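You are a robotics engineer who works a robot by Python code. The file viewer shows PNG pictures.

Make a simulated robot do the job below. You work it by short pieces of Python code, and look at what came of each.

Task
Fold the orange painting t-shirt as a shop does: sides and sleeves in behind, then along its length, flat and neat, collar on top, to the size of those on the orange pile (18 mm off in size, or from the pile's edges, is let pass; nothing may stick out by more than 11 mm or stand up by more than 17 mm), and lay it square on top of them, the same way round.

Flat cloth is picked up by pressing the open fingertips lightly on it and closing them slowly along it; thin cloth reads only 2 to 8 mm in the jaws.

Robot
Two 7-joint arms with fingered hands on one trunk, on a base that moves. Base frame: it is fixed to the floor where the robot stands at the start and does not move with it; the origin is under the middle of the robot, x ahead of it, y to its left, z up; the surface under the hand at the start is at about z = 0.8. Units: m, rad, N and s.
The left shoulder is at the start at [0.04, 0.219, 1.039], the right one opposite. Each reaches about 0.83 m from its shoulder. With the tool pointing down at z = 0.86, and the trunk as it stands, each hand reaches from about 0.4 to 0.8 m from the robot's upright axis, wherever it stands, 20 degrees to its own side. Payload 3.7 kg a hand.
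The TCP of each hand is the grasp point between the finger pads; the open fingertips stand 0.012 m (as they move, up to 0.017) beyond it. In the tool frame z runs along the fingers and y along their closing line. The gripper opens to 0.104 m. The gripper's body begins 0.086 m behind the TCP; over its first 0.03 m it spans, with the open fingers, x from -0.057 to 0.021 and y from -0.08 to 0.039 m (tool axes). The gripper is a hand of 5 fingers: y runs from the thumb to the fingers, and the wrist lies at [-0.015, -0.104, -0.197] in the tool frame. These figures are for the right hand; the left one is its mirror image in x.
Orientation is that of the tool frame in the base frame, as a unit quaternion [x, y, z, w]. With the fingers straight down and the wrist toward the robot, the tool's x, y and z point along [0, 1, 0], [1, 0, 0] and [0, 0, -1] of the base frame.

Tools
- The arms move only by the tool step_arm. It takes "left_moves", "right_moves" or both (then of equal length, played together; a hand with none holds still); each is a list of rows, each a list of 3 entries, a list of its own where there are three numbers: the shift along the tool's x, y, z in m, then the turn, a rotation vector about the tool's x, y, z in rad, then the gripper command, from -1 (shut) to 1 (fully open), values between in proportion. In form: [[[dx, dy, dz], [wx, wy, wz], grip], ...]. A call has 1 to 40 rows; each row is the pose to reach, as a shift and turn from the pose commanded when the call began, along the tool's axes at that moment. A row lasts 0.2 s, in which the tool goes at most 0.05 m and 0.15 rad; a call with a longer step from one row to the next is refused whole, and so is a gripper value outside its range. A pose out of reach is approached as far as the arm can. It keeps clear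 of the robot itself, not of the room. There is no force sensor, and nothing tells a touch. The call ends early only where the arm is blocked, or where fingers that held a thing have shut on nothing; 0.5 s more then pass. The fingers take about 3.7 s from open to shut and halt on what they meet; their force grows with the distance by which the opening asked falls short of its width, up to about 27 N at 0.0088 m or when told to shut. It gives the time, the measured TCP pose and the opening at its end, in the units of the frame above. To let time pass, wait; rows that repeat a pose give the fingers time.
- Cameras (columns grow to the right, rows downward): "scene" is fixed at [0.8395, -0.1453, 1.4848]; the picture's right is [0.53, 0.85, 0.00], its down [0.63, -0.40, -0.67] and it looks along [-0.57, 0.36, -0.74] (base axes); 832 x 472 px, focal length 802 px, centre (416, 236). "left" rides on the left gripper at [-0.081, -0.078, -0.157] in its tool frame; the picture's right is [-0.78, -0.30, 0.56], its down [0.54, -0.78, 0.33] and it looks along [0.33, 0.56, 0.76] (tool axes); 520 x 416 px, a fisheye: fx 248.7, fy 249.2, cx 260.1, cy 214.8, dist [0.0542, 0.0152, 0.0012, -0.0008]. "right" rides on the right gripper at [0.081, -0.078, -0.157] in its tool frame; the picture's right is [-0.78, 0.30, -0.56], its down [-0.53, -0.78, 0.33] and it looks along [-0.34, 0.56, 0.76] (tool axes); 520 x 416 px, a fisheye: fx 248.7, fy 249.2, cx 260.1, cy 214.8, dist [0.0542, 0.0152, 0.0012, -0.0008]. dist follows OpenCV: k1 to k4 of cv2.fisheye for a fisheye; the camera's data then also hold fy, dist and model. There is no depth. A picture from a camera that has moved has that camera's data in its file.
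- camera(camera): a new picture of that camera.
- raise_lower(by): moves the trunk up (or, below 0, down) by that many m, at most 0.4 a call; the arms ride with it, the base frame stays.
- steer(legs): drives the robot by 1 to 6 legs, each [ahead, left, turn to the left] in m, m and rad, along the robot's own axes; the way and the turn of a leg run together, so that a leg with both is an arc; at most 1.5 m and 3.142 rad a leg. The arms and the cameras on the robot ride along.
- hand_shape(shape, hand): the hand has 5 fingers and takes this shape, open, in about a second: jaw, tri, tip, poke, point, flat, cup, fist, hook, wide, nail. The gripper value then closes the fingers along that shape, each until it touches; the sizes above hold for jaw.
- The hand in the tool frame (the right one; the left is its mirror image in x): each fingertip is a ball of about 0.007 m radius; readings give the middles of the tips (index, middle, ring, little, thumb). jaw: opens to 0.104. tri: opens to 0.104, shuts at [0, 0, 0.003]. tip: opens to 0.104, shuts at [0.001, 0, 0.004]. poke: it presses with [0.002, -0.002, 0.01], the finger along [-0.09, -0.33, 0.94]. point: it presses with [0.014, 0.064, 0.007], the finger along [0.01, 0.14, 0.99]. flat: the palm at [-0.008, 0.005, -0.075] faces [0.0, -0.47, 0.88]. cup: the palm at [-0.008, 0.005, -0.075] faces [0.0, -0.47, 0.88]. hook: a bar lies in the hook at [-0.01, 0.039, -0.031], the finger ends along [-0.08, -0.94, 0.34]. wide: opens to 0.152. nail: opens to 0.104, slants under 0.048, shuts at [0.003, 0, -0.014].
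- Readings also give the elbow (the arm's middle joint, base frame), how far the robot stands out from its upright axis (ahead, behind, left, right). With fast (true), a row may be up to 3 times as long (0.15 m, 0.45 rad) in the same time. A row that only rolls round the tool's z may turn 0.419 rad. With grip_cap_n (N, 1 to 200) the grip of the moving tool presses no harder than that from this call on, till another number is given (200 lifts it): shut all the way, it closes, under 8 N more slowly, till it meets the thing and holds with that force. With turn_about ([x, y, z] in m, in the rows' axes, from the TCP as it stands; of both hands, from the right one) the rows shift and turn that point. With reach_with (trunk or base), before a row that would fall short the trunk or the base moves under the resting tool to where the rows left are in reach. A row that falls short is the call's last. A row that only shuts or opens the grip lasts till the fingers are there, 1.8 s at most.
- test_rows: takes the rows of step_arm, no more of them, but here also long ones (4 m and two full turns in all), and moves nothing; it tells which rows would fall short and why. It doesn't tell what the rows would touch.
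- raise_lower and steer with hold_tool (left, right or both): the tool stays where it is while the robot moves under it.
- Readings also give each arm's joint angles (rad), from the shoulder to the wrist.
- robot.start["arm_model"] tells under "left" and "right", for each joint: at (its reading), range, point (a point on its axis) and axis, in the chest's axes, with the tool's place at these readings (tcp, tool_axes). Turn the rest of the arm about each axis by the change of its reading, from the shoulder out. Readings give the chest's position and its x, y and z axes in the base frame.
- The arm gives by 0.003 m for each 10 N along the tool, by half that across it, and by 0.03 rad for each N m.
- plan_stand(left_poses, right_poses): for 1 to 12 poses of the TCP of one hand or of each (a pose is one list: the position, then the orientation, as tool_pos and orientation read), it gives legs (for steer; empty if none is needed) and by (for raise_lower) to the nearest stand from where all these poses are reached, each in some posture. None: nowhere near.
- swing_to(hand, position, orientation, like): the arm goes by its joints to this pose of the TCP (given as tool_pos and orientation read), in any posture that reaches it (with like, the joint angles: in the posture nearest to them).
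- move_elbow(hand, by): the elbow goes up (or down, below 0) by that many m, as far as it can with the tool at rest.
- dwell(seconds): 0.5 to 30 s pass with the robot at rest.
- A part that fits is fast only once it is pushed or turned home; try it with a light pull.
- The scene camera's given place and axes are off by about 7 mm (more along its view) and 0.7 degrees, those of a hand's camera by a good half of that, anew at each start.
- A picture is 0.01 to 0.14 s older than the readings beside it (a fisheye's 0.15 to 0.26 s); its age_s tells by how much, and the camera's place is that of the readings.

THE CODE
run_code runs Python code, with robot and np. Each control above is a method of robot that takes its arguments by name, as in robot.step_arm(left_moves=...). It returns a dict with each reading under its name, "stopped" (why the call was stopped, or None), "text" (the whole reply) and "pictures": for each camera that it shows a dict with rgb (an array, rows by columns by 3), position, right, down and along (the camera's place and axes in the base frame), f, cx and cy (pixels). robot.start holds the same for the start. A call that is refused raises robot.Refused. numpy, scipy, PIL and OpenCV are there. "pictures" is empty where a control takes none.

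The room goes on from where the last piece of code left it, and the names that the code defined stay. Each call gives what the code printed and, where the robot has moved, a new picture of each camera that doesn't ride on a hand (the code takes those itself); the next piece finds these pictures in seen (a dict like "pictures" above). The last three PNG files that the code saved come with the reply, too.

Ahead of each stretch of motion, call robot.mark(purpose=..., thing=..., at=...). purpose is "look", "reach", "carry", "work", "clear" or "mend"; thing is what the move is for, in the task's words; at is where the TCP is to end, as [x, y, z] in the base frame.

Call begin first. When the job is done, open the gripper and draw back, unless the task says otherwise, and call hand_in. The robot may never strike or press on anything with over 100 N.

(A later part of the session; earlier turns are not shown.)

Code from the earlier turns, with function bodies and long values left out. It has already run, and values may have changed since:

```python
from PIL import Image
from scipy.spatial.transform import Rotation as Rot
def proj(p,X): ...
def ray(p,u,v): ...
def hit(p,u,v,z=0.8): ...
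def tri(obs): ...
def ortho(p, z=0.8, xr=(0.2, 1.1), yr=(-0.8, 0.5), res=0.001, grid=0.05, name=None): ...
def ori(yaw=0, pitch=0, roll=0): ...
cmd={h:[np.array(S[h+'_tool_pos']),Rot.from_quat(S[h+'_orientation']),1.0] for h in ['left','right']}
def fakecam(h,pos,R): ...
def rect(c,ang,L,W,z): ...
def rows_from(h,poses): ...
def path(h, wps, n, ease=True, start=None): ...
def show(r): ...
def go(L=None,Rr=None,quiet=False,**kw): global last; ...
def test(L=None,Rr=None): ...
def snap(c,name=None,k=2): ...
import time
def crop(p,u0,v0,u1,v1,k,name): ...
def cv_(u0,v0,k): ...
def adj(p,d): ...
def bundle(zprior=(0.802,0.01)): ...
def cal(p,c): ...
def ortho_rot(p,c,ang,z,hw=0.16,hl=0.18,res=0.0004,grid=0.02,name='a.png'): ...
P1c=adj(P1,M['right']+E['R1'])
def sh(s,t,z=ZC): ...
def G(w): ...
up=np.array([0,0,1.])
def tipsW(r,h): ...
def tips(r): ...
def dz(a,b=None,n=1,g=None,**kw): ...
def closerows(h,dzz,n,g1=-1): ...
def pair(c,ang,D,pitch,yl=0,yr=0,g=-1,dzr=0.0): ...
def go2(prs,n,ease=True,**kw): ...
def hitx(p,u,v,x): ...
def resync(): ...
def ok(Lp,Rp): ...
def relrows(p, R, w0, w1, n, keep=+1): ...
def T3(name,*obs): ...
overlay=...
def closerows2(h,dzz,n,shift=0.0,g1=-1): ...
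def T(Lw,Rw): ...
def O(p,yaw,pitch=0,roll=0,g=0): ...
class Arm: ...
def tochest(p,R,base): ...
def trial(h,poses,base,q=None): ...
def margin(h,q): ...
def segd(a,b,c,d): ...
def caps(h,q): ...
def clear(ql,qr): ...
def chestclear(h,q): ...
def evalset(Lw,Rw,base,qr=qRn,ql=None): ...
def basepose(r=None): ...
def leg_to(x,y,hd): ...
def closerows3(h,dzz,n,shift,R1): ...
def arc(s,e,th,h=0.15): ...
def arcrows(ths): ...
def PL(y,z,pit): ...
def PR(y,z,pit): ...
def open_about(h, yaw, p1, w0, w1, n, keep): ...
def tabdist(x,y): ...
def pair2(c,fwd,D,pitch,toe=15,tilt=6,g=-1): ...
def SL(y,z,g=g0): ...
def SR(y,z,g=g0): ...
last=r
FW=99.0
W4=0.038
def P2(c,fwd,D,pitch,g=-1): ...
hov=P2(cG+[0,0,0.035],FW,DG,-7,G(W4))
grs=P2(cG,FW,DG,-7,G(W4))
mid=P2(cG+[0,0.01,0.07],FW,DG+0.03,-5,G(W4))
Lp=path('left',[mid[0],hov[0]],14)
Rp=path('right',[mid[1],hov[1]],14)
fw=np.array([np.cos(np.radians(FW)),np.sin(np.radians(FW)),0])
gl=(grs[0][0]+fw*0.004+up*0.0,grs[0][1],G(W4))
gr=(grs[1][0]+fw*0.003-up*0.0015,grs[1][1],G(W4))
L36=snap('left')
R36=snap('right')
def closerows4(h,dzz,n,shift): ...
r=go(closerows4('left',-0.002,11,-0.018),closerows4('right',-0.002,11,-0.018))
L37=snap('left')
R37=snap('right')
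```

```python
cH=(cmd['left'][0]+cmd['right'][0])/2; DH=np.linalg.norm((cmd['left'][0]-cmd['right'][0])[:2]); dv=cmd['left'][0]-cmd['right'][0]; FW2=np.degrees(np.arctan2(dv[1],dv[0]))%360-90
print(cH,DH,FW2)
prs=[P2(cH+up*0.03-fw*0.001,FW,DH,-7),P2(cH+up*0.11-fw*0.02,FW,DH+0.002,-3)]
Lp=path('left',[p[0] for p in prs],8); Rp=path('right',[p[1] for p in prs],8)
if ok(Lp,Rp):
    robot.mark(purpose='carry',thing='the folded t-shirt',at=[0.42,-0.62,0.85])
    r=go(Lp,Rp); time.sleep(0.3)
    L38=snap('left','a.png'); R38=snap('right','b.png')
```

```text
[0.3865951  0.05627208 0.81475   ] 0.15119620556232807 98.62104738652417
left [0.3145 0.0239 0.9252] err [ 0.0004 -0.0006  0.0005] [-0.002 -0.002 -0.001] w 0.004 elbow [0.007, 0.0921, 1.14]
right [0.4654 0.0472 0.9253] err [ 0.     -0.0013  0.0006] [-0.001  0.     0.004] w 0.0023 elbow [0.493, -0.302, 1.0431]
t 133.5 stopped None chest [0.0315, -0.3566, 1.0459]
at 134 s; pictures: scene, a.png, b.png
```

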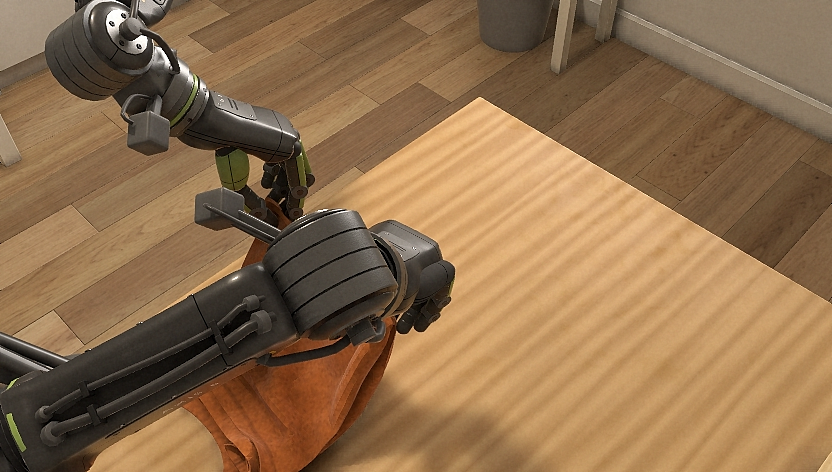

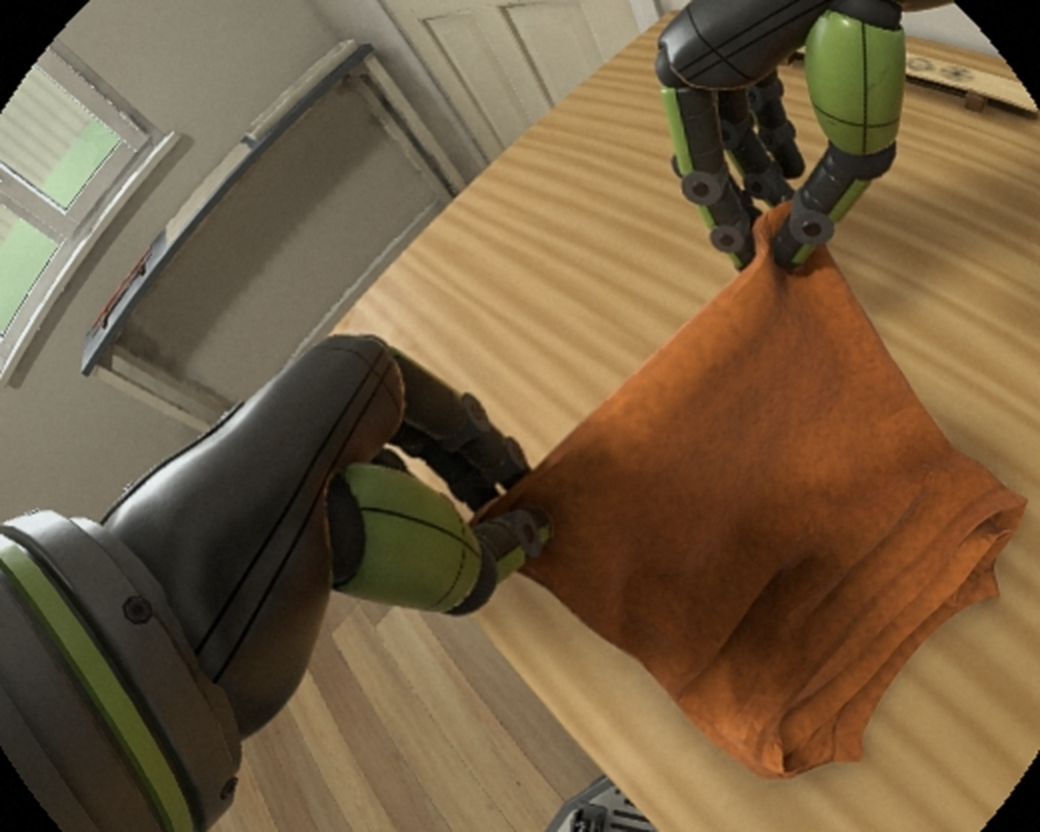

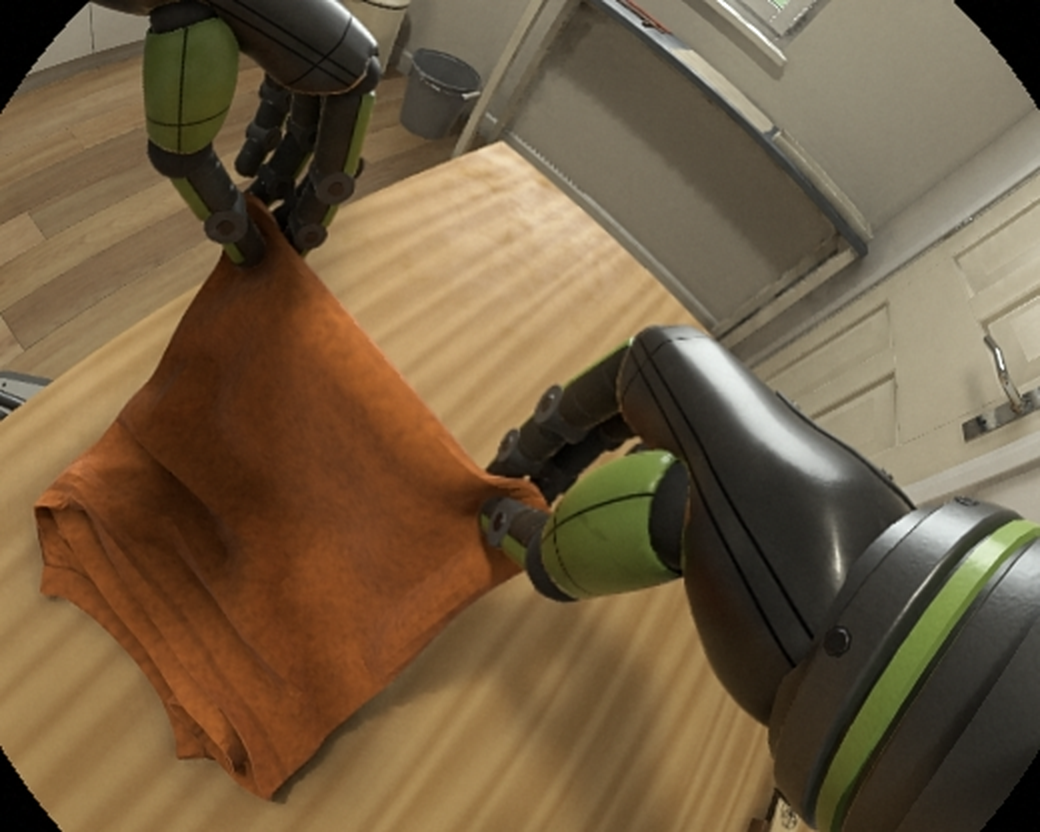

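```python
DH2=DH+0.002
prs=[P2((0.398,-0.02,1.02),FW,DH2,3),P2((0.405,-0.05,1.08),92,DH2,10),P2((0.41,-0.07,1.115),78,DH2,18)]
Lp=path('left',[p[0] for p in prs],13); Rp=path('right',[p[1] for p in prs],13)
if ok(Lp,Rp):
    r=go(Lp,Rp); time.sleep(0.8)
    L39=snap('left','a.png'); R39=snap('right','b.png'); Ps39=snap('scene','c.png')
```

```text
left [ 0.3351 -0.055   1.1147] err [ 0.     -0.0009 -0.0003] [-0.003  0.001 -0.002] w 0.0033 elbow [-0.0009, 0.0009, 1.2739]
right [ 0.4844 -0.0867  1.1145] err [-0.0005 -0.0008 -0.0005] [-0.     0.003  0.002] w 0.0017 elbow [0.538, -0.474, 1.0819]
t 137.4 stopped None chest [0.0314, -0.3579, 1.0426]
at 138 s; pictures: scene, a.png, b.png, c.png
```

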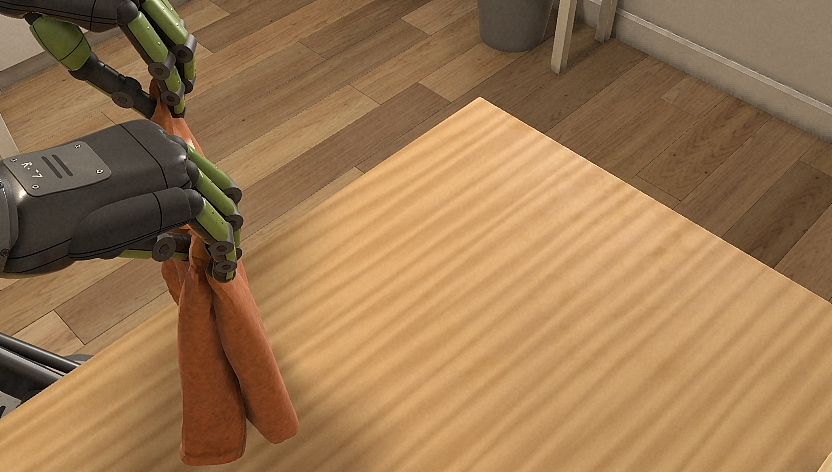

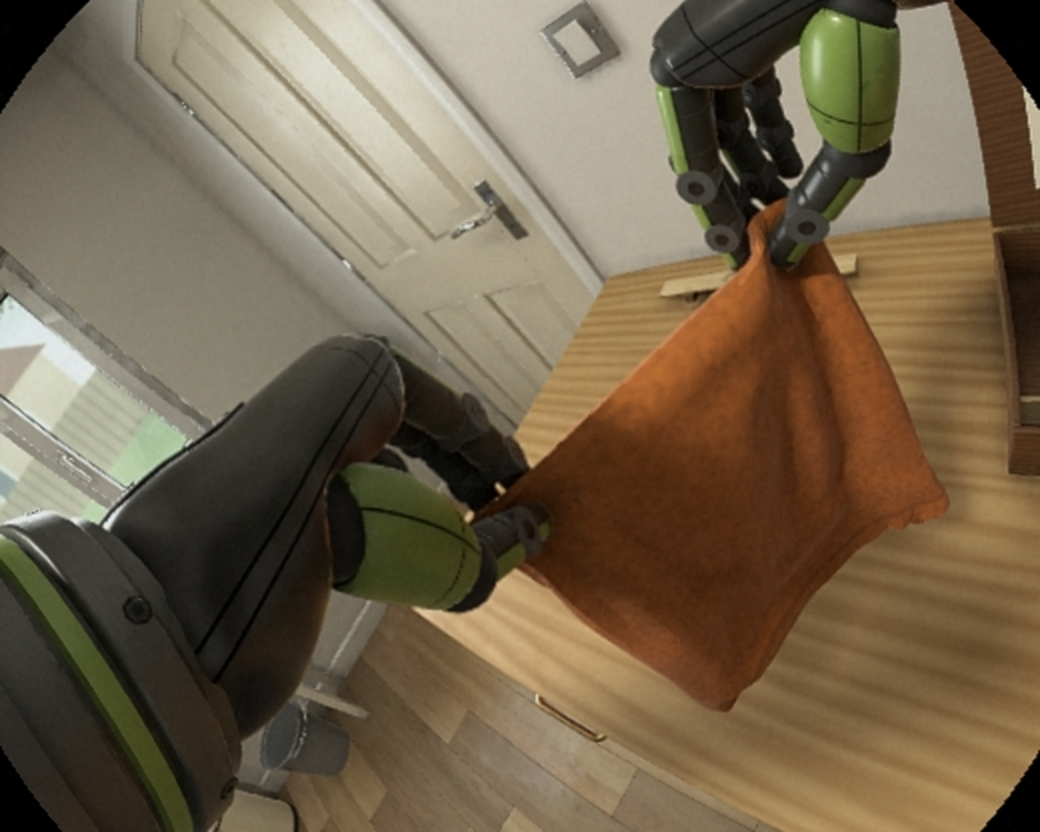

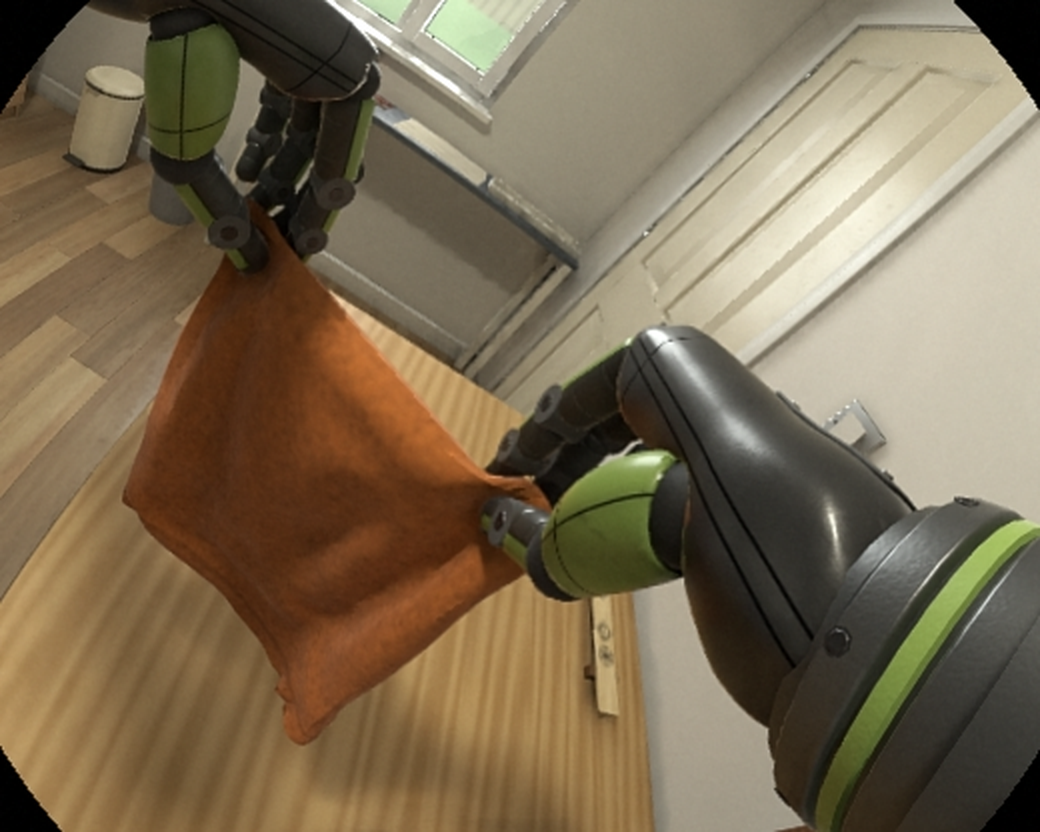

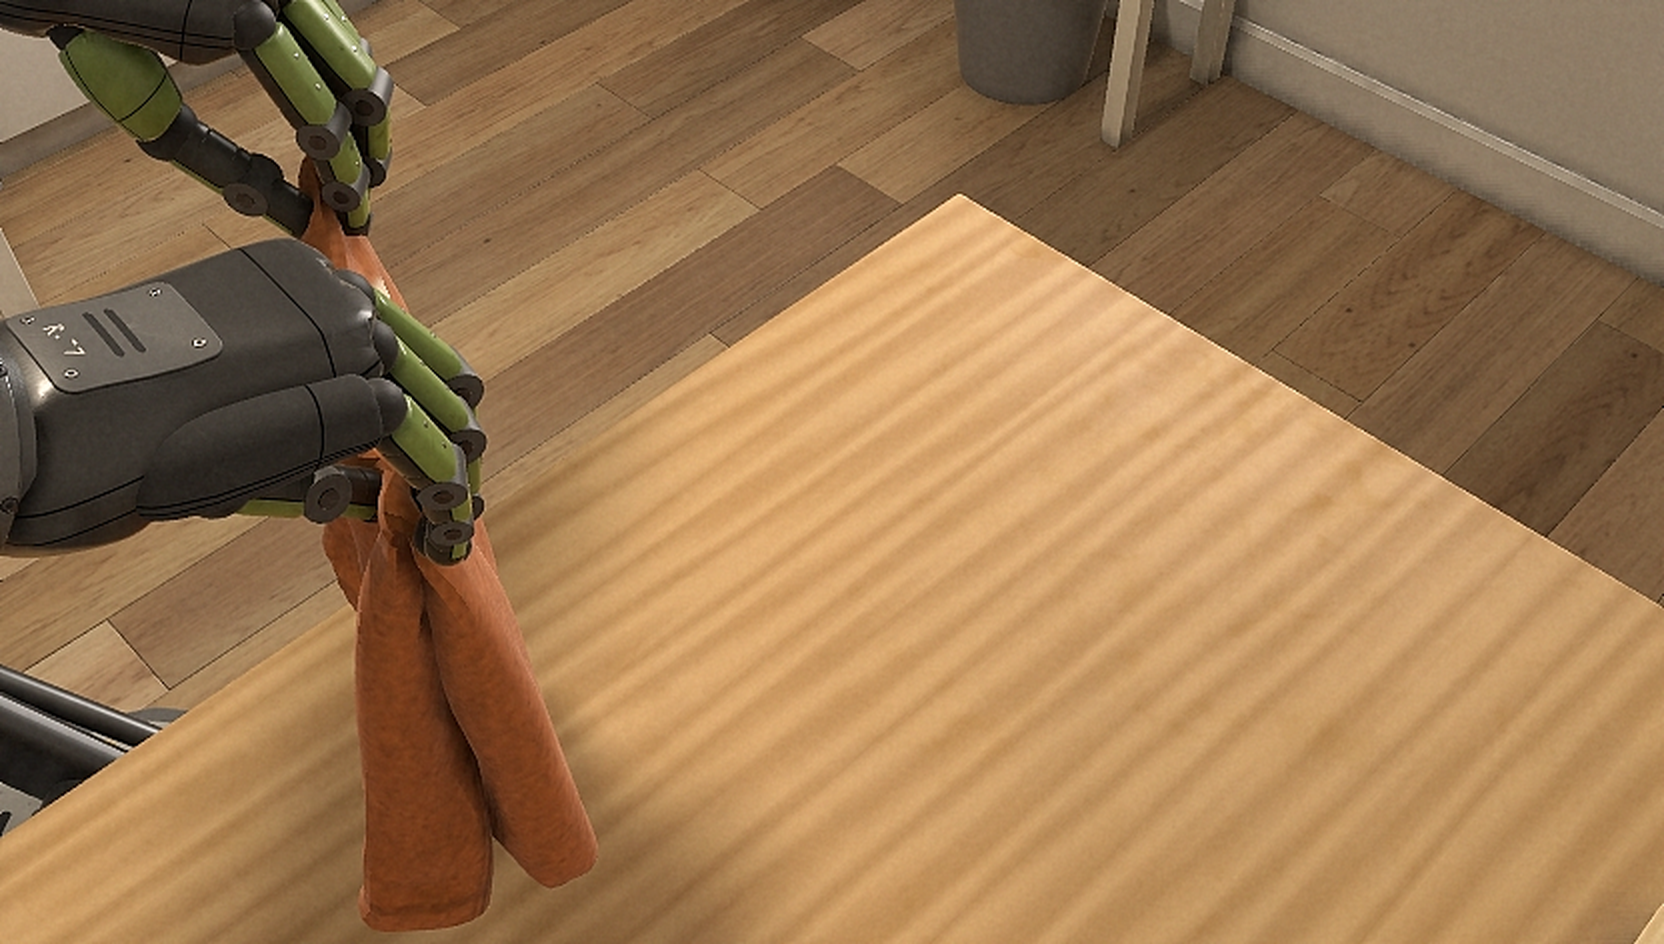

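```python
import inspect
pl=snap('left'); pr=snap('right')
im=np.concatenate([pl['rgb'],pr['rgb']],1); Image.fromarray(im).resize((1560,624),Image.LANCZOS).save('a.png')
Image.fromarray(P1c['rgb']).resize((1040,832),Image.LANCZOS).save('b.png')
print(P1c['position'], tabdist(0.030,-0.356), tabdist(-0.055,-0.62))
ps=robot.camera(camera='scene')['pictures']['scene']; Image.fromarray(ps['rgb']).resize((1248,708),Image.LANCZOS).save('c.png')
```

```text
[ 0.38631088 -0.41884887  1.17606002] 0.2874373069668779 0.42964584082040325
at 138 s; pictures: a.png, b.png, c.png
```

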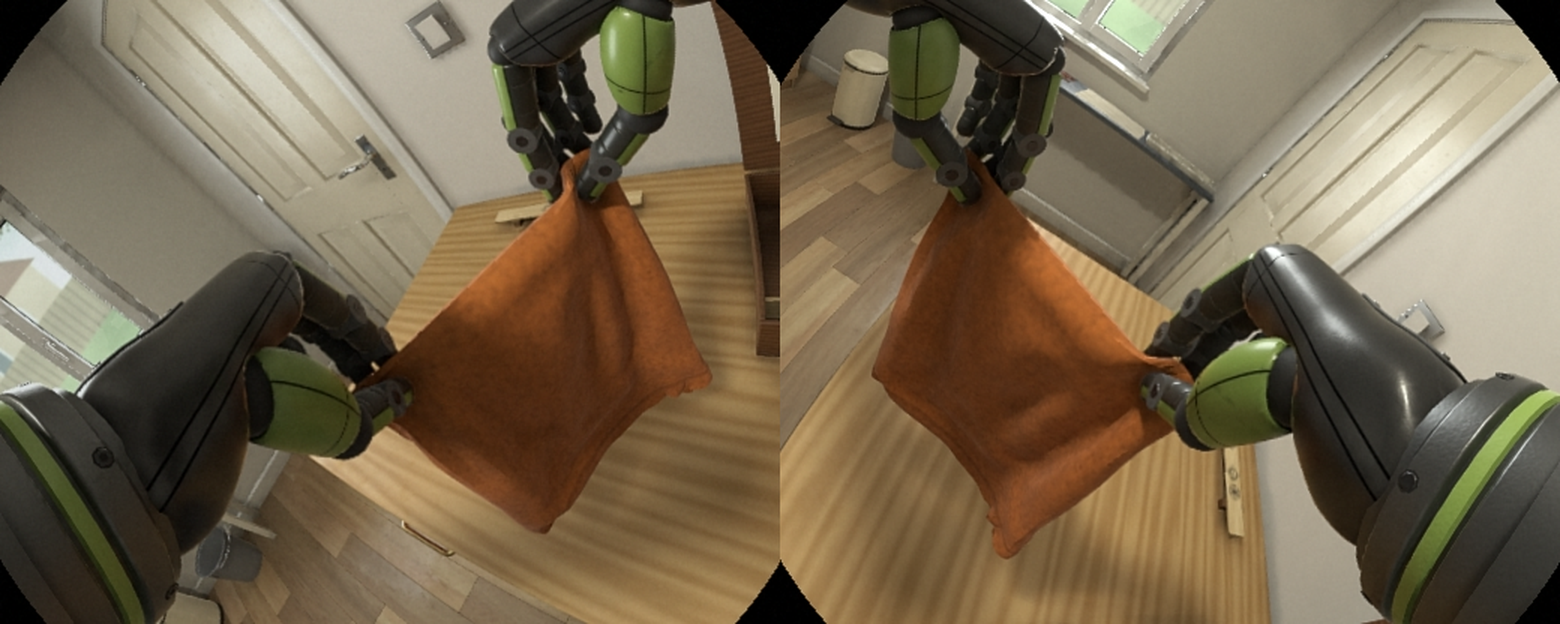

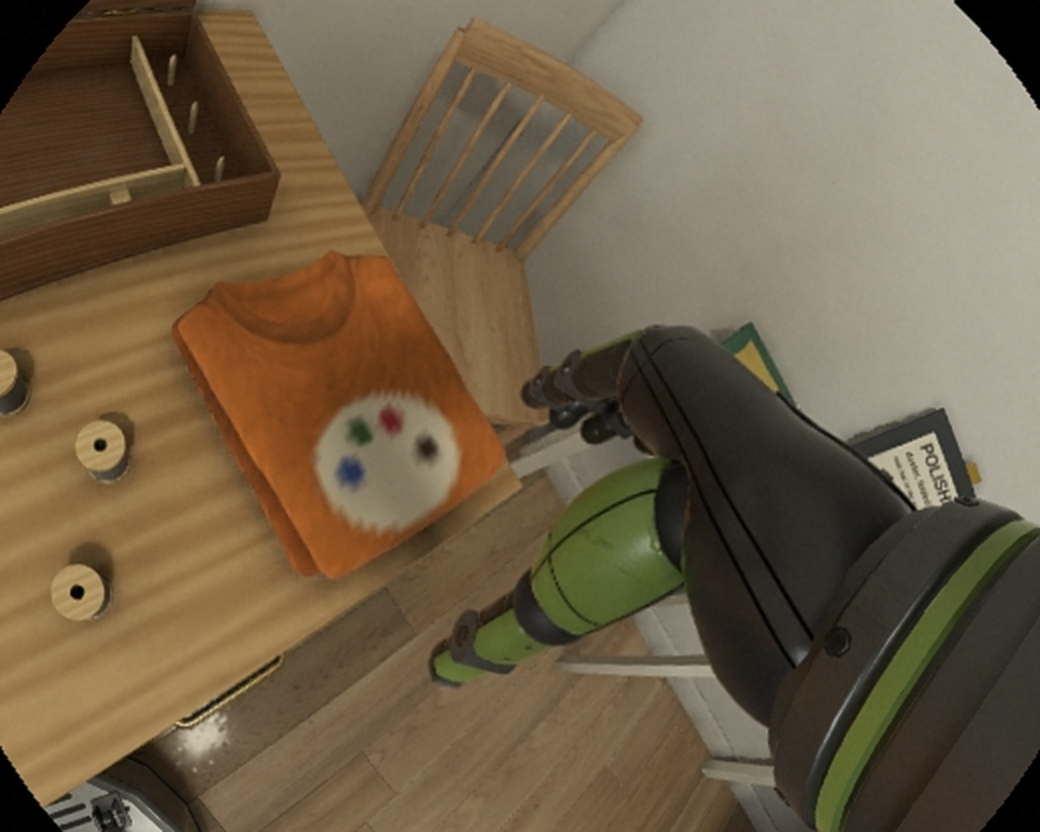

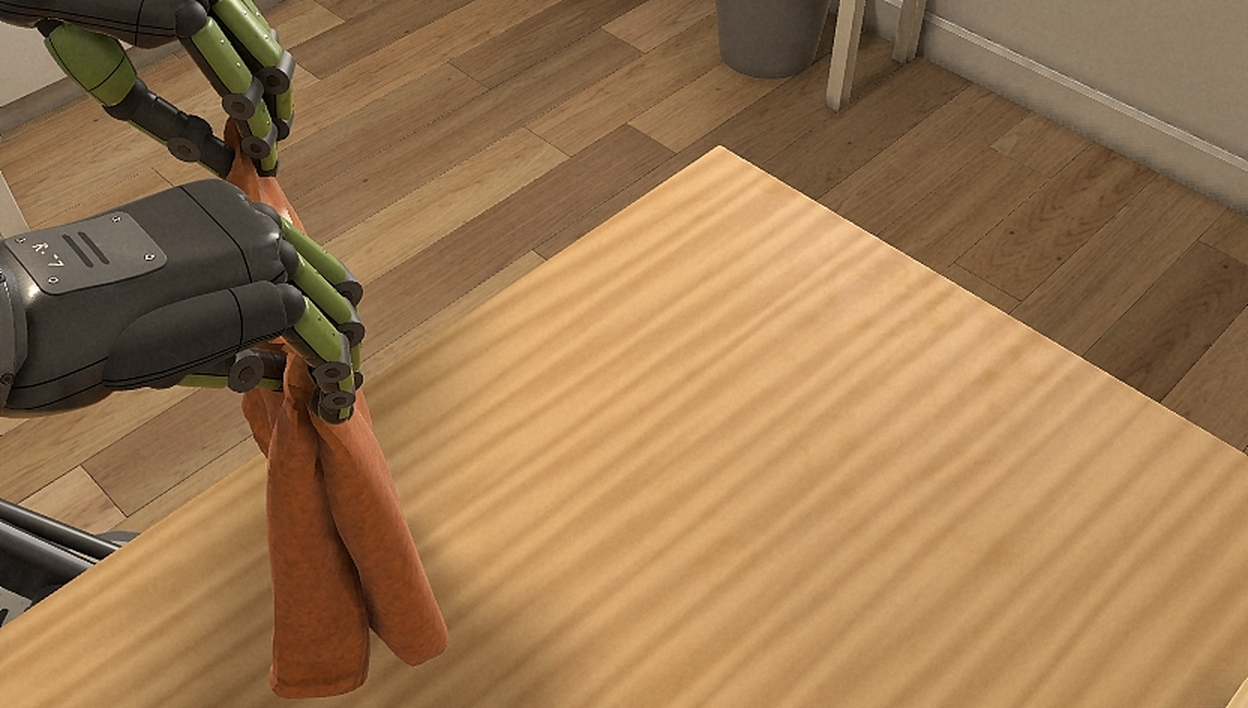

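```python
PC=np.array([0.515,-0.562]); PA=14.0
def PU(u,v,z,c=None,a=None):
    c=PC if c is None else c; a=np.radians(PA if a is None else a)
    return np.array([c[0]+u*np.cos(a)-v*np.sin(a), c[1]+u*np.sin(a)+v*np.cos(a), z])
def laypath(pf=60):
    W=[(0.125,1.115,18),(0.125,1.06,18),(0.08,1.025,25),(0.03,0.995,32),(-0.02,0.955,40),(-0.065,0.905,50),(-0.101,0.85,pf),(-0.14,0.85,pf),(-0.16,0.9,pf-10)]
    return [P2(PU(u,0,z),PA,DH2,p) for u,z,p in W]
def rel_to(base0,base1,p,R):
    th=base1[2]-base0[2]; Rz=Rot.from_euler('z',th,degrees=True)
    return Rz.apply(np.array(p)-[base0[0],base0[1],base0[3]])+[base1[0],base1[1],base1[3]], Rz*R
b0=basepose()
qr0=np.array(last['right_joint angles']); ql0=np.array(last['left_joint angles'])
for td in [0.43,0.47,0.51]:
  for lat in [0.0,0.04,0.08]:
    for hd in [14]:
      for cz in [1.043,1.10]:
        xy=PU(-0.14-td,lat,0); b=(xy[0],xy[1],hd,cz)
        W=laypath()
        sL=rel_to(b0,b,*cmd['left'][:2])+(-1,); sR=rel_to(b0,b,*cmd['right'][:2])+(-1,)
        Lp=path('left',[w[0] for w in W],40,start=sL); Rp=path('right',[w[1] for w in W],40,start=sR)
        e,m,c,cc,ol,orr=evalset(Lp,Rp,b,qr=qr0,ql=ql0)
        print(td,lat,hd,cz,'xy',xy[:2].round(3),'tab %.3f'%tabdist(*xy[:2]),'err %.4f marg %.2f clr %.3f chest %.3f'%(e,m,c,cc))
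```

```text
0.43 0.0 14 1.043 xy [-0.038 -0.7  ] tab 0.431 err 0.0487 marg 0.05 clr 0.025 chest 0.054
0.43 0.0 14 1.1 xy [-0.038 -0.7  ] tab 0.431 err 0.0178 marg 0.07 clr 0.036 chest 0.051
0.43 0.04 14 1.043 xy [-0.048 -0.661] tab 0.432 err 0.0632 marg 0.05 clr 0.038 chest 0.051
0.43 0.04 14 1.1 xy [-0.048 -0.661] tab 0.432 err 0.0163 marg 0.04 clr 0.038 chest 0.050
0.43 0.08 14 1.043 xy [-0.057 -0.622] tab 0.433 err 0.0637 marg 0.05 clr 0.041 chest 0.050
0.43 0.08 14 1.1 xy [-0.057 -0.622] tab 0.433 err 0.0162 marg 0.04 clr 0.042 chest 0.050
0.47 0.0 14 1.043 xy [-0.077 -0.71 ] tab 0.471 err 0.0001 marg 0.03 clr 0.037 chest 0.090
0.47 0.0 14 1.1 xy [-0.077 -0.71 ] tab 0.471 err 0.0001 marg 0.13 clr 0.038 chest 0.090
0.47 0.04 14 1.043 xy [-0.087 -0.671] tab 0.472 err 0.0101 marg 0.04 clr 0.040 chest 0.090
0.47 0.04 14 1.1 xy [-0.087 -0.671] tab 0.472 err 0.0001 marg 0.11 clr 0.040 chest 0.090
0.47 0.08 14 1.043 xy [-0.096 -0.632] tab 0.473 err 0.0103 marg 0.03 clr 0.043 chest 0.090
0.47 0.08 14 1.1 xy [-0.096 -0.632] tab 0.473 err 0.0001 marg 0.10 clr 0.043 chest 0.090
0.51 0.0 14 1.043 xy [-0.116 -0.719] tab 0.511 err 0.0258 marg 0.10 clr 0.039 chest 0.130
0.51 0.0 14 1.1 xy [-0.116 -0.719] tab 0.511 err 0.0065 marg 0.10 clr 0.039 chest 0.125
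0.51 0.04 14 1.043 xy [-0.125 -0.68 ] tab 0.512 err 0.0318 marg 0.10 clr 0.041 chest 0.128
0.51 0.04 14 1.1 xy [-0.125 -0.68 ] tab 0.512 err 0.0136 marg 0.10 clr 0.042 chest 0.123
0.51 0.08 14 1.043 xy [-0.135 -0.642] tab 0.513 err 0.0438 marg 0.10 clr 0.043 chest 0.130
0.51 0.08 14 1.1 xy [-0.135 -0.642] tab 0.513 err 0.0238 marg 0.10 clr 0.044 chest 0.124
at 138 s; pictures: none, as the robot has not moved
```

```python
import cv2
def simview(poses,b1=None,name='a.png'):
    ims=[]
    for h,pic,(pos,R) in zip(['left','right'],[pl,pr],poses):
        fc=cal(fakecam(h,pos,R),h); im=pic['rgb'].copy()
        C=[(0.105,0.095),(0.105,-0.098),(-0.119,-0.098),(-0.119,0.095)]
        for i in range(4):
            a=np.array(C[i]); b=np.array(C[(i+1)%4])
            pts=np.array([PU(*(a+(b-a)*t),0.83) for t in np.linspace(0,1,20)])
            uv=proj(fc,pts); cv2.polylines(im,[uv.astype(np.int32)],False,(0,255,255) if i else (255,0,255),1)
        ims.append(im)
    return np.concatenate(ims,1)
out=[]
for lat in [0.0,0.05]:
    xy=PU(-0.14-0.475,lat,0); b=(xy[0],xy[1],14,1.10)
    out.append(simview([rel_to(b0,b,*cmd[h][:2]) for h in ['left','right']]))
W=P2(PU(0.125,0,1.115),14,DH2,18); out.append(simview([w[:2] for w in W]))
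Image.fromarray(np.concatenate(out,0)).save('a.png')
```

```text
at 138 s; pictures: a.png
```

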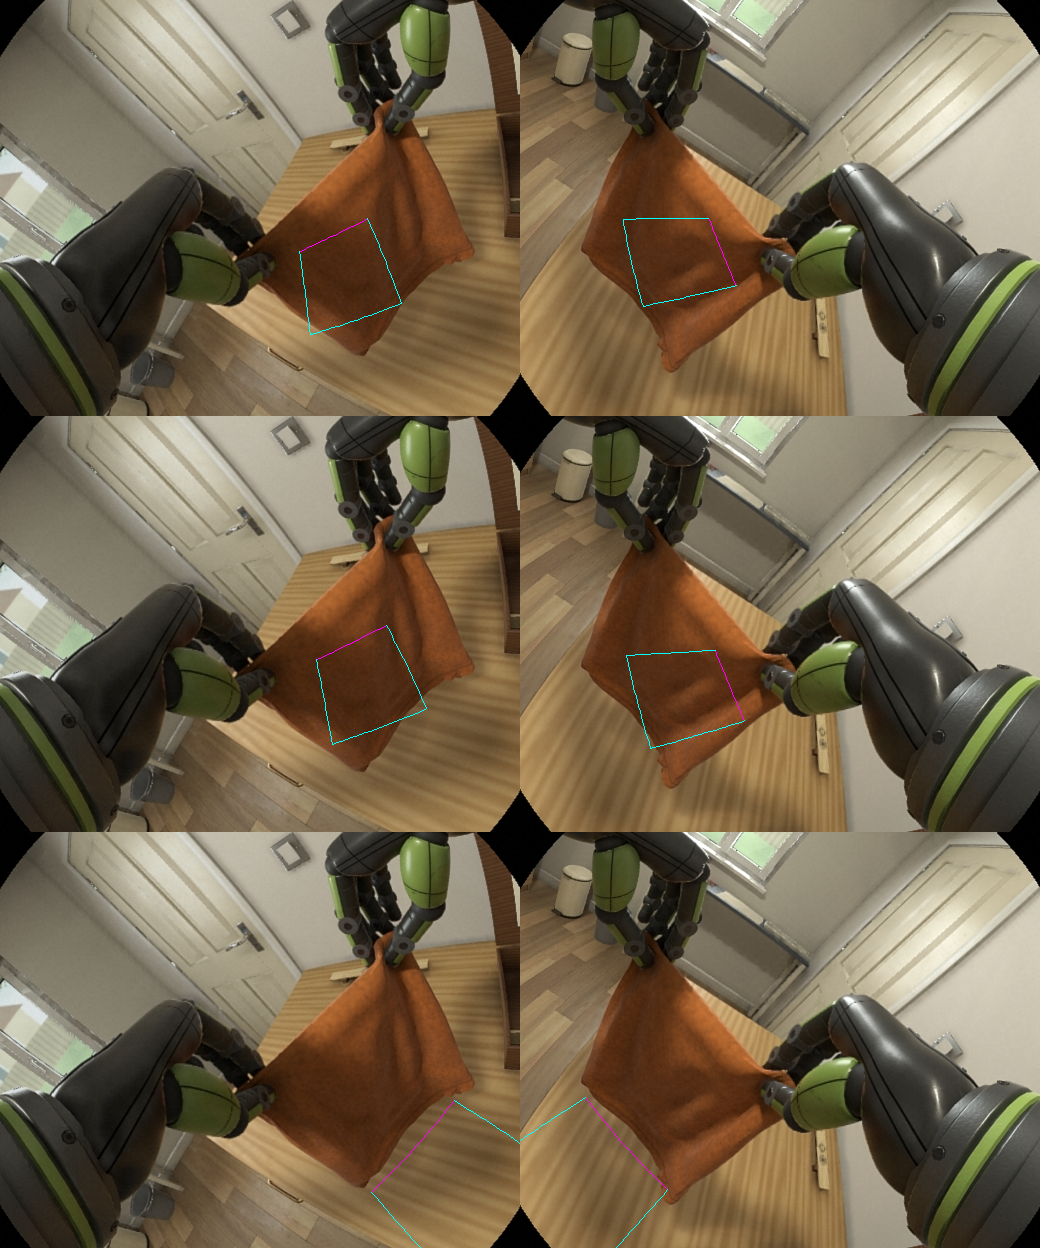

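```python
xy=PU(-0.14-0.475,0.02,0); bt=(xy[0],xy[1],14,1.10)
cpos=rel_to(b0,bt,np.array([0.41,-0.07,1.115]),Rot.identity())[0]
robot.mark(purpose='carry',thing='the folded t-shirt',at=[float(x) for x in PU(0.125,0,1.115)])
r=robot.raise_lower(by=0.06); last=r
print(r['stopped'],basepose(),r['left_width'],r['right_width'])
leg=leg_to(xy[0],xy[1],14); print(leg)
r=robot.steer(legs=[leg]); last=r
print(r['text']); resync()
pl2=snap('left'); pr2=snap('right')
im=np.concatenate([pl2['rgb'],pr2['rgb']],1); Image.fromarray(im).resize((1820,728),Image.LANCZOS).save('a.png')
```

```text
None (0.0303, -0.3559, np.float64(49.96191973540778), 1.1021) 0.0033 0.0017
[-0.2814094062269835, -0.22635730036223808, -0.6276539047207939]
t: 142.6
left_tool_pos: [0.3381, -0.6269, 1.1747]
left_orientation: [0.559, 0.811, 0.136, 0.105]
left_width: 0.001
left_shape: jaw
left_fingertips: [[-0.005, 0.0143, 0.0059], [0.0124, 0.0089, 0.0047], [0.0287, 0.0014, 0.0007], [0.0433, 0.0044, -0.0124], [-0.0062, -0.0021, 0.0012]]
left_joint angles: [2.402, 0.178, -1.613, 1.824, 1.407, -1.628, 1.733]
left_elbow: [0.0971, -0.384, 1.3348]
right_tool_pos: [0.4407, -0.7401, 1.1748]
right_orientation: [0.227, 0.959, 0.168, 0.028]
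right_width: 0.0013
right_shape: jaw
right_fingertips: [[0.0096, 0.0124, 0.0051], [-0.0122, 0.0095, 0.0039], [-0.0283, 0.0033, 0.0001], [-0.0421, 0.0047, -0.0123], [0.0023, -0.003, 0.0013]]
right_joint angles: [1.723, 0.935, -1.014, 1.674, 1.808, -1.243, -0.014]
right_elbow: [0.2559, -1.086, 1.1441]
trunk travel left (down, up): [-0.34, 0.131]
robot x, y, heading: [-0.0899, -0.6919, 0.239]
stands out: [0.55, 0.38, 0.31, 0.54]
chest position: [-0.0855, -0.6948, 1.1024]
chest axes: [[0.9702, 0.2425, -0.0013], [-0.2425, 0.9702, 0.0017], [0.0017, -0.0013, 1.0]]
left [ 0.0003 -0.0002 -0.    ]
right [ 0.0002  0.0002 -0.0002]
at 143 s; pictures: scene, a.png
```

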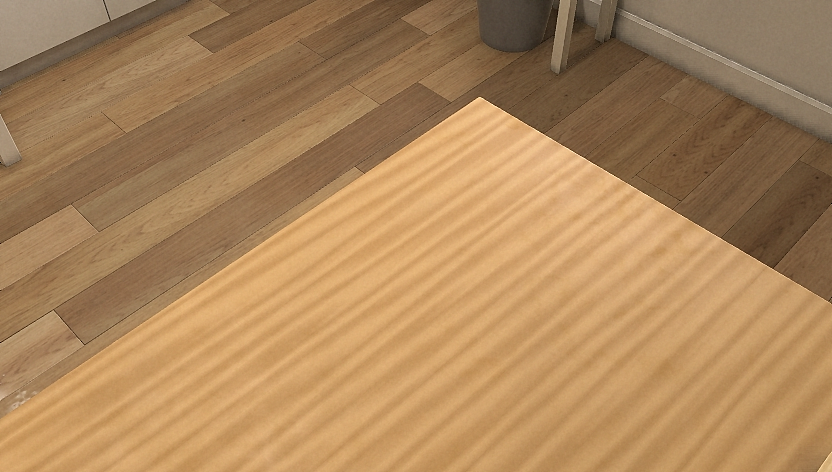

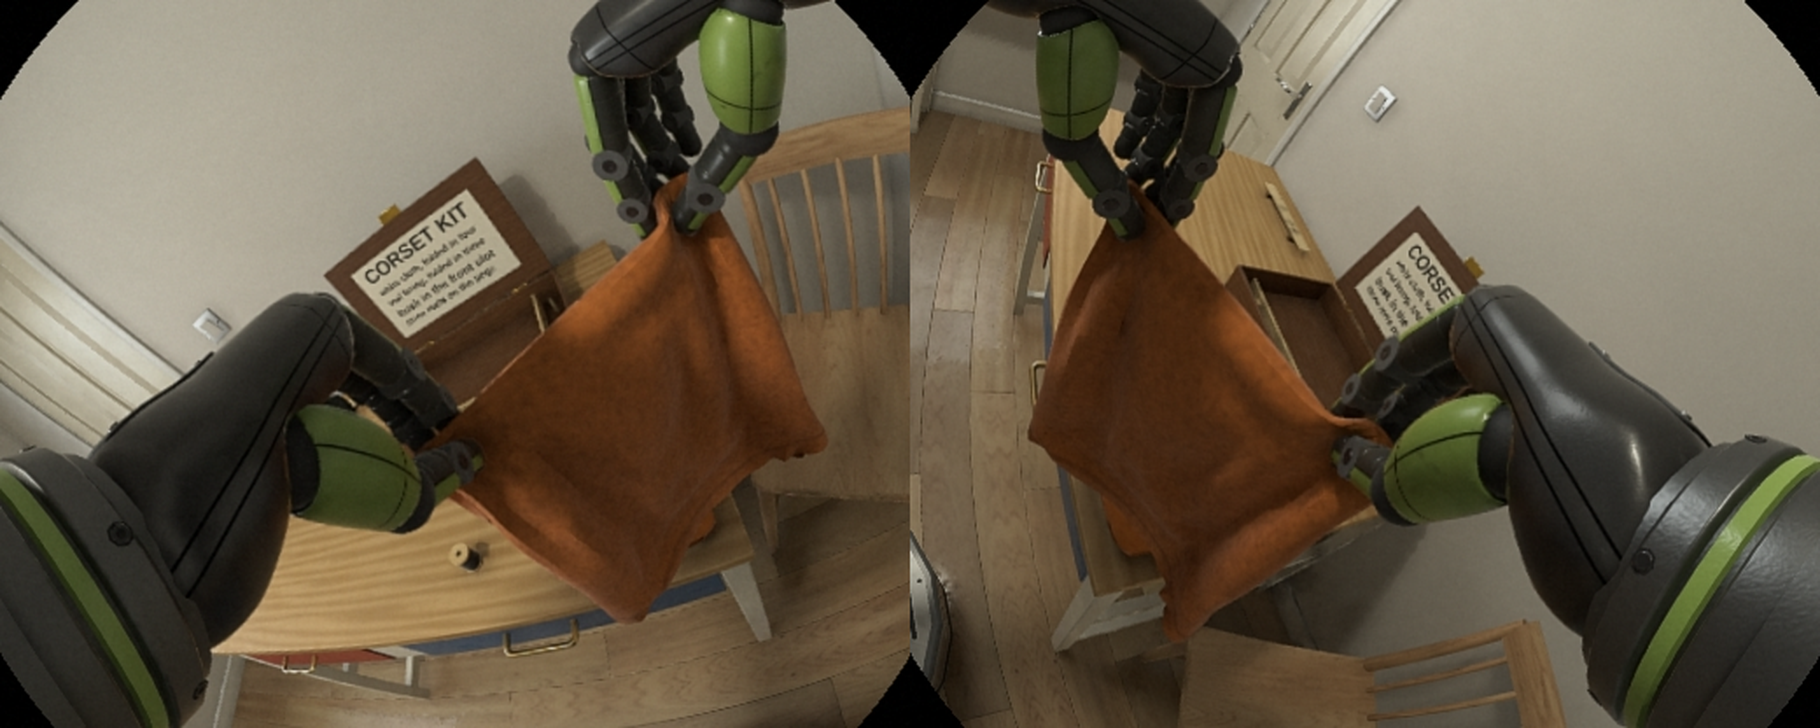

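```python
def ovl(pic,h,k=3,box=None,extra=[],z=0.83):
    pc=cal(pic,h); u0,v0,u1,v1=box or (0,0,520,416)
    a=np.array(Image.fromarray(pic['rgb'][v0:v1,u0:u1]).resize(((u1-u0)*k,(v1-v0)*k),Image.BICUBIC))
    C=[(0.105,0.095),(0.105,-0.098),(-0.119,-0.098),(-0.119,0.095)]
    for i in range(4):
        A=np.array(C[i]); B=np.array(C[(i+1)%4])
        pts=np.array([PU(*(A+(B-A)*t),z) for t in np.linspace(0,1,20)])
        uv=(proj(pc,pts)-[u0,v0]+.5)*k; cv2.polylines(a,[uv.astype(np.int32)],False,(0,255,255) if i else (255,0,255),1)
    for X in extra:
        uv=(proj(pc,np.array([X]))[0]-[u0,v0]+.5)*k; cv2.circle(a,tuple(uv.astype(int)),4,(0,255,0),1)
    return a
tc=hit(P1c,521/2,488/2,0.803); reel=hit(P1c,78/2,592/2,0.84); boxc=hit(P1c,279/2,174/2,0.864)
print(tc,reel,boxc)
a=ovl(pl2,'left',5,(240,260,460,400),[tc,reel]); b=ovl(pr2,'right',5,(40,240,260,380),[tc,reel])
Image.fromarray(np.concatenate([a,b],0)).save('a.png')
ortho_rot(P1c,PC,14,0.83,name='b.png');
```

```text
[ 0.40126706 -0.70352956  0.803     ] [ 0.41949388 -0.34633817  0.84      ] [ 0.70111333 -0.53217999  0.864     ]
at 143 s; pictures: a.png, b.png
```

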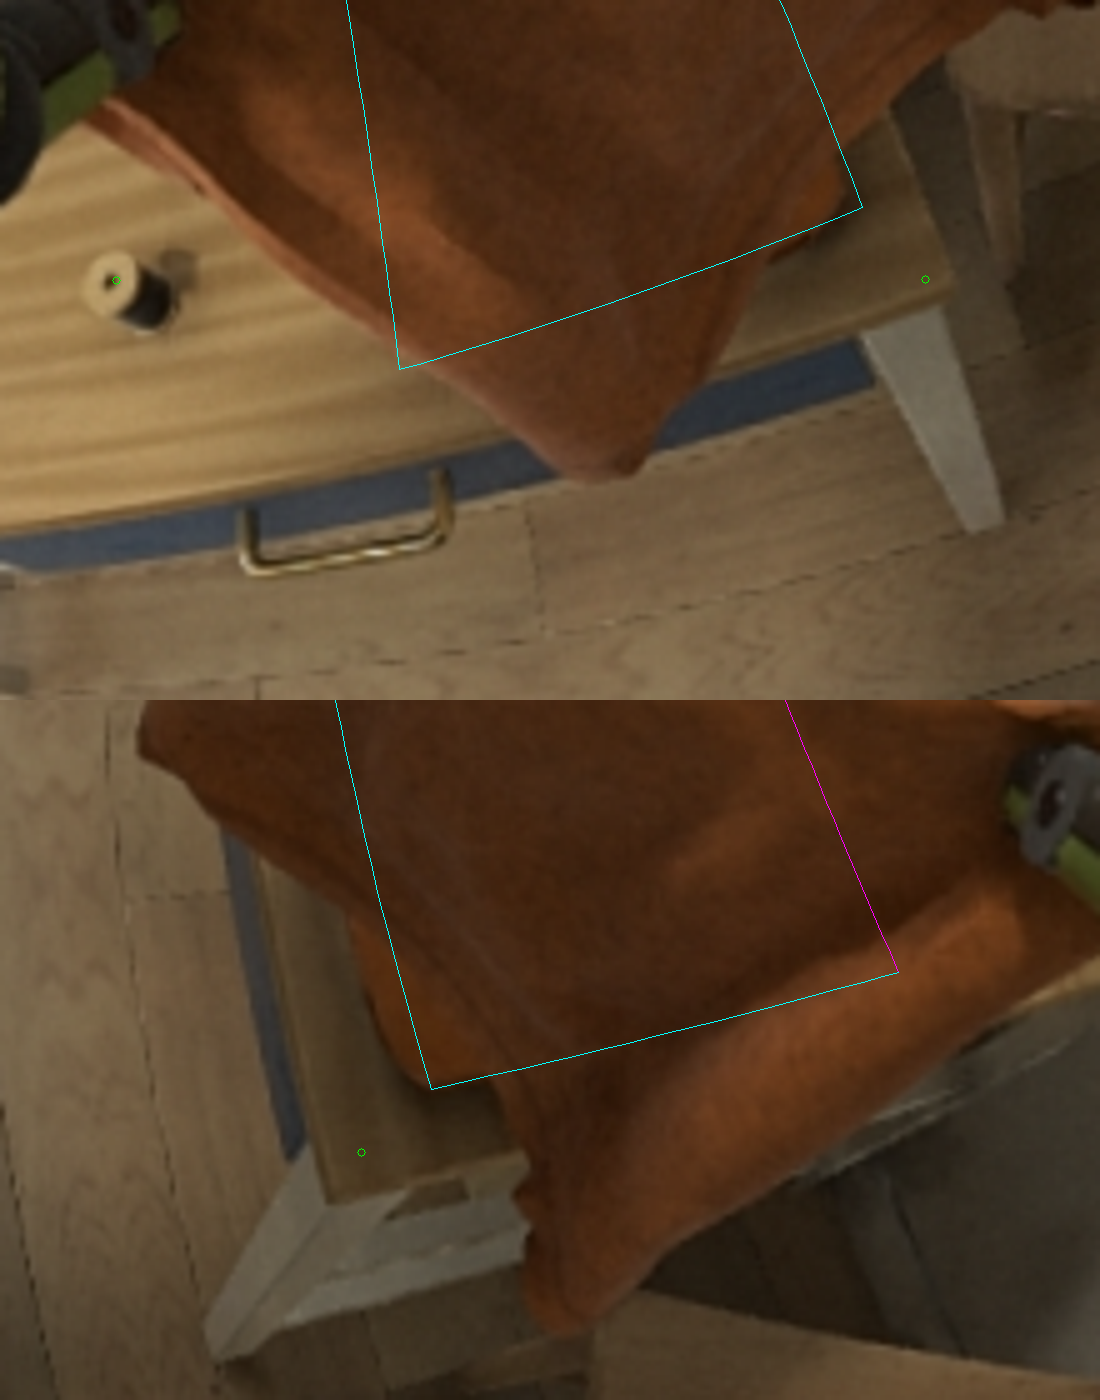

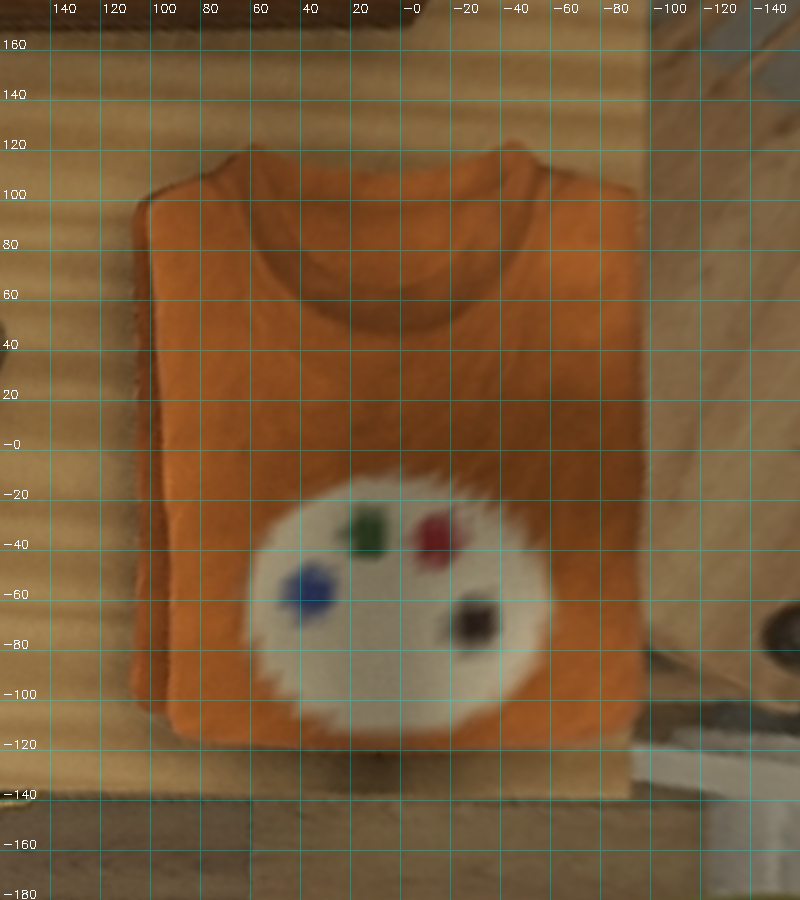

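```python
L2=cal(pl2,'left'); R2=cal(pr2,'right')
def cropimg(p,box,k):
    u0,v0,u1,v1=box
    a=p['rgb'][v0:v1,u0:u1].astype(float); a=np.clip((a/255)**0.7*1.25*255,0,255).astype(np.uint8)
    return np.array(Image.fromarray(a).resize(((u1-u0)*k,(v1-v0)*k),Image.BICUBIC))
Image.fromarray(np.concatenate([cropimg(pl2,(380,270,450,340),8),cropimg(pr2,(80,280,150,350),8),cropimg(P1c,(225,200,295,270),8)],1)).save('a.png')
for n,(p,u,v) in dict(L=(L2,430.4,318.4),R=(R2,106,339.6),P=(P1c,260.5,244)).items(): print(n,hit(p,u,v,0.803).round(4))
print('reel',hit(L2,262,316,0.84).round(4),hit(P1c,38.5,296,0.84).round(4))
a=ortho_rot(L2,PC,14,0.803,hw=0.3,hl=0.25,res=0.0007,grid=0.05,name='b.png'); b=ortho_rot(P1c,PC,14,0.803,hw=0.3,hl=0.25,res=0.0007,grid=0.05,name='c.png'); c=ortho_rot(R2,PC,14,0.803,hw=0.3,hl=0.25,res=0.0007,grid=0.05,name='d.png')
Image.fromarray(np.concatenate([np.array(Image.open(n)) for n in ['b.png','d.png']],1)).save('b.png')
```

```text
L [ 0.3942 -0.7135  0.803 ]
R [ 0.3897 -0.7214  0.803 ]
P [ 0.4013 -0.7035  0.803 ]
reel [ 0.4183 -0.3442  0.84  ] [ 0.4196 -0.3458  0.84  ]
at 143 s; pictures: c.png, d.png, b.png
```

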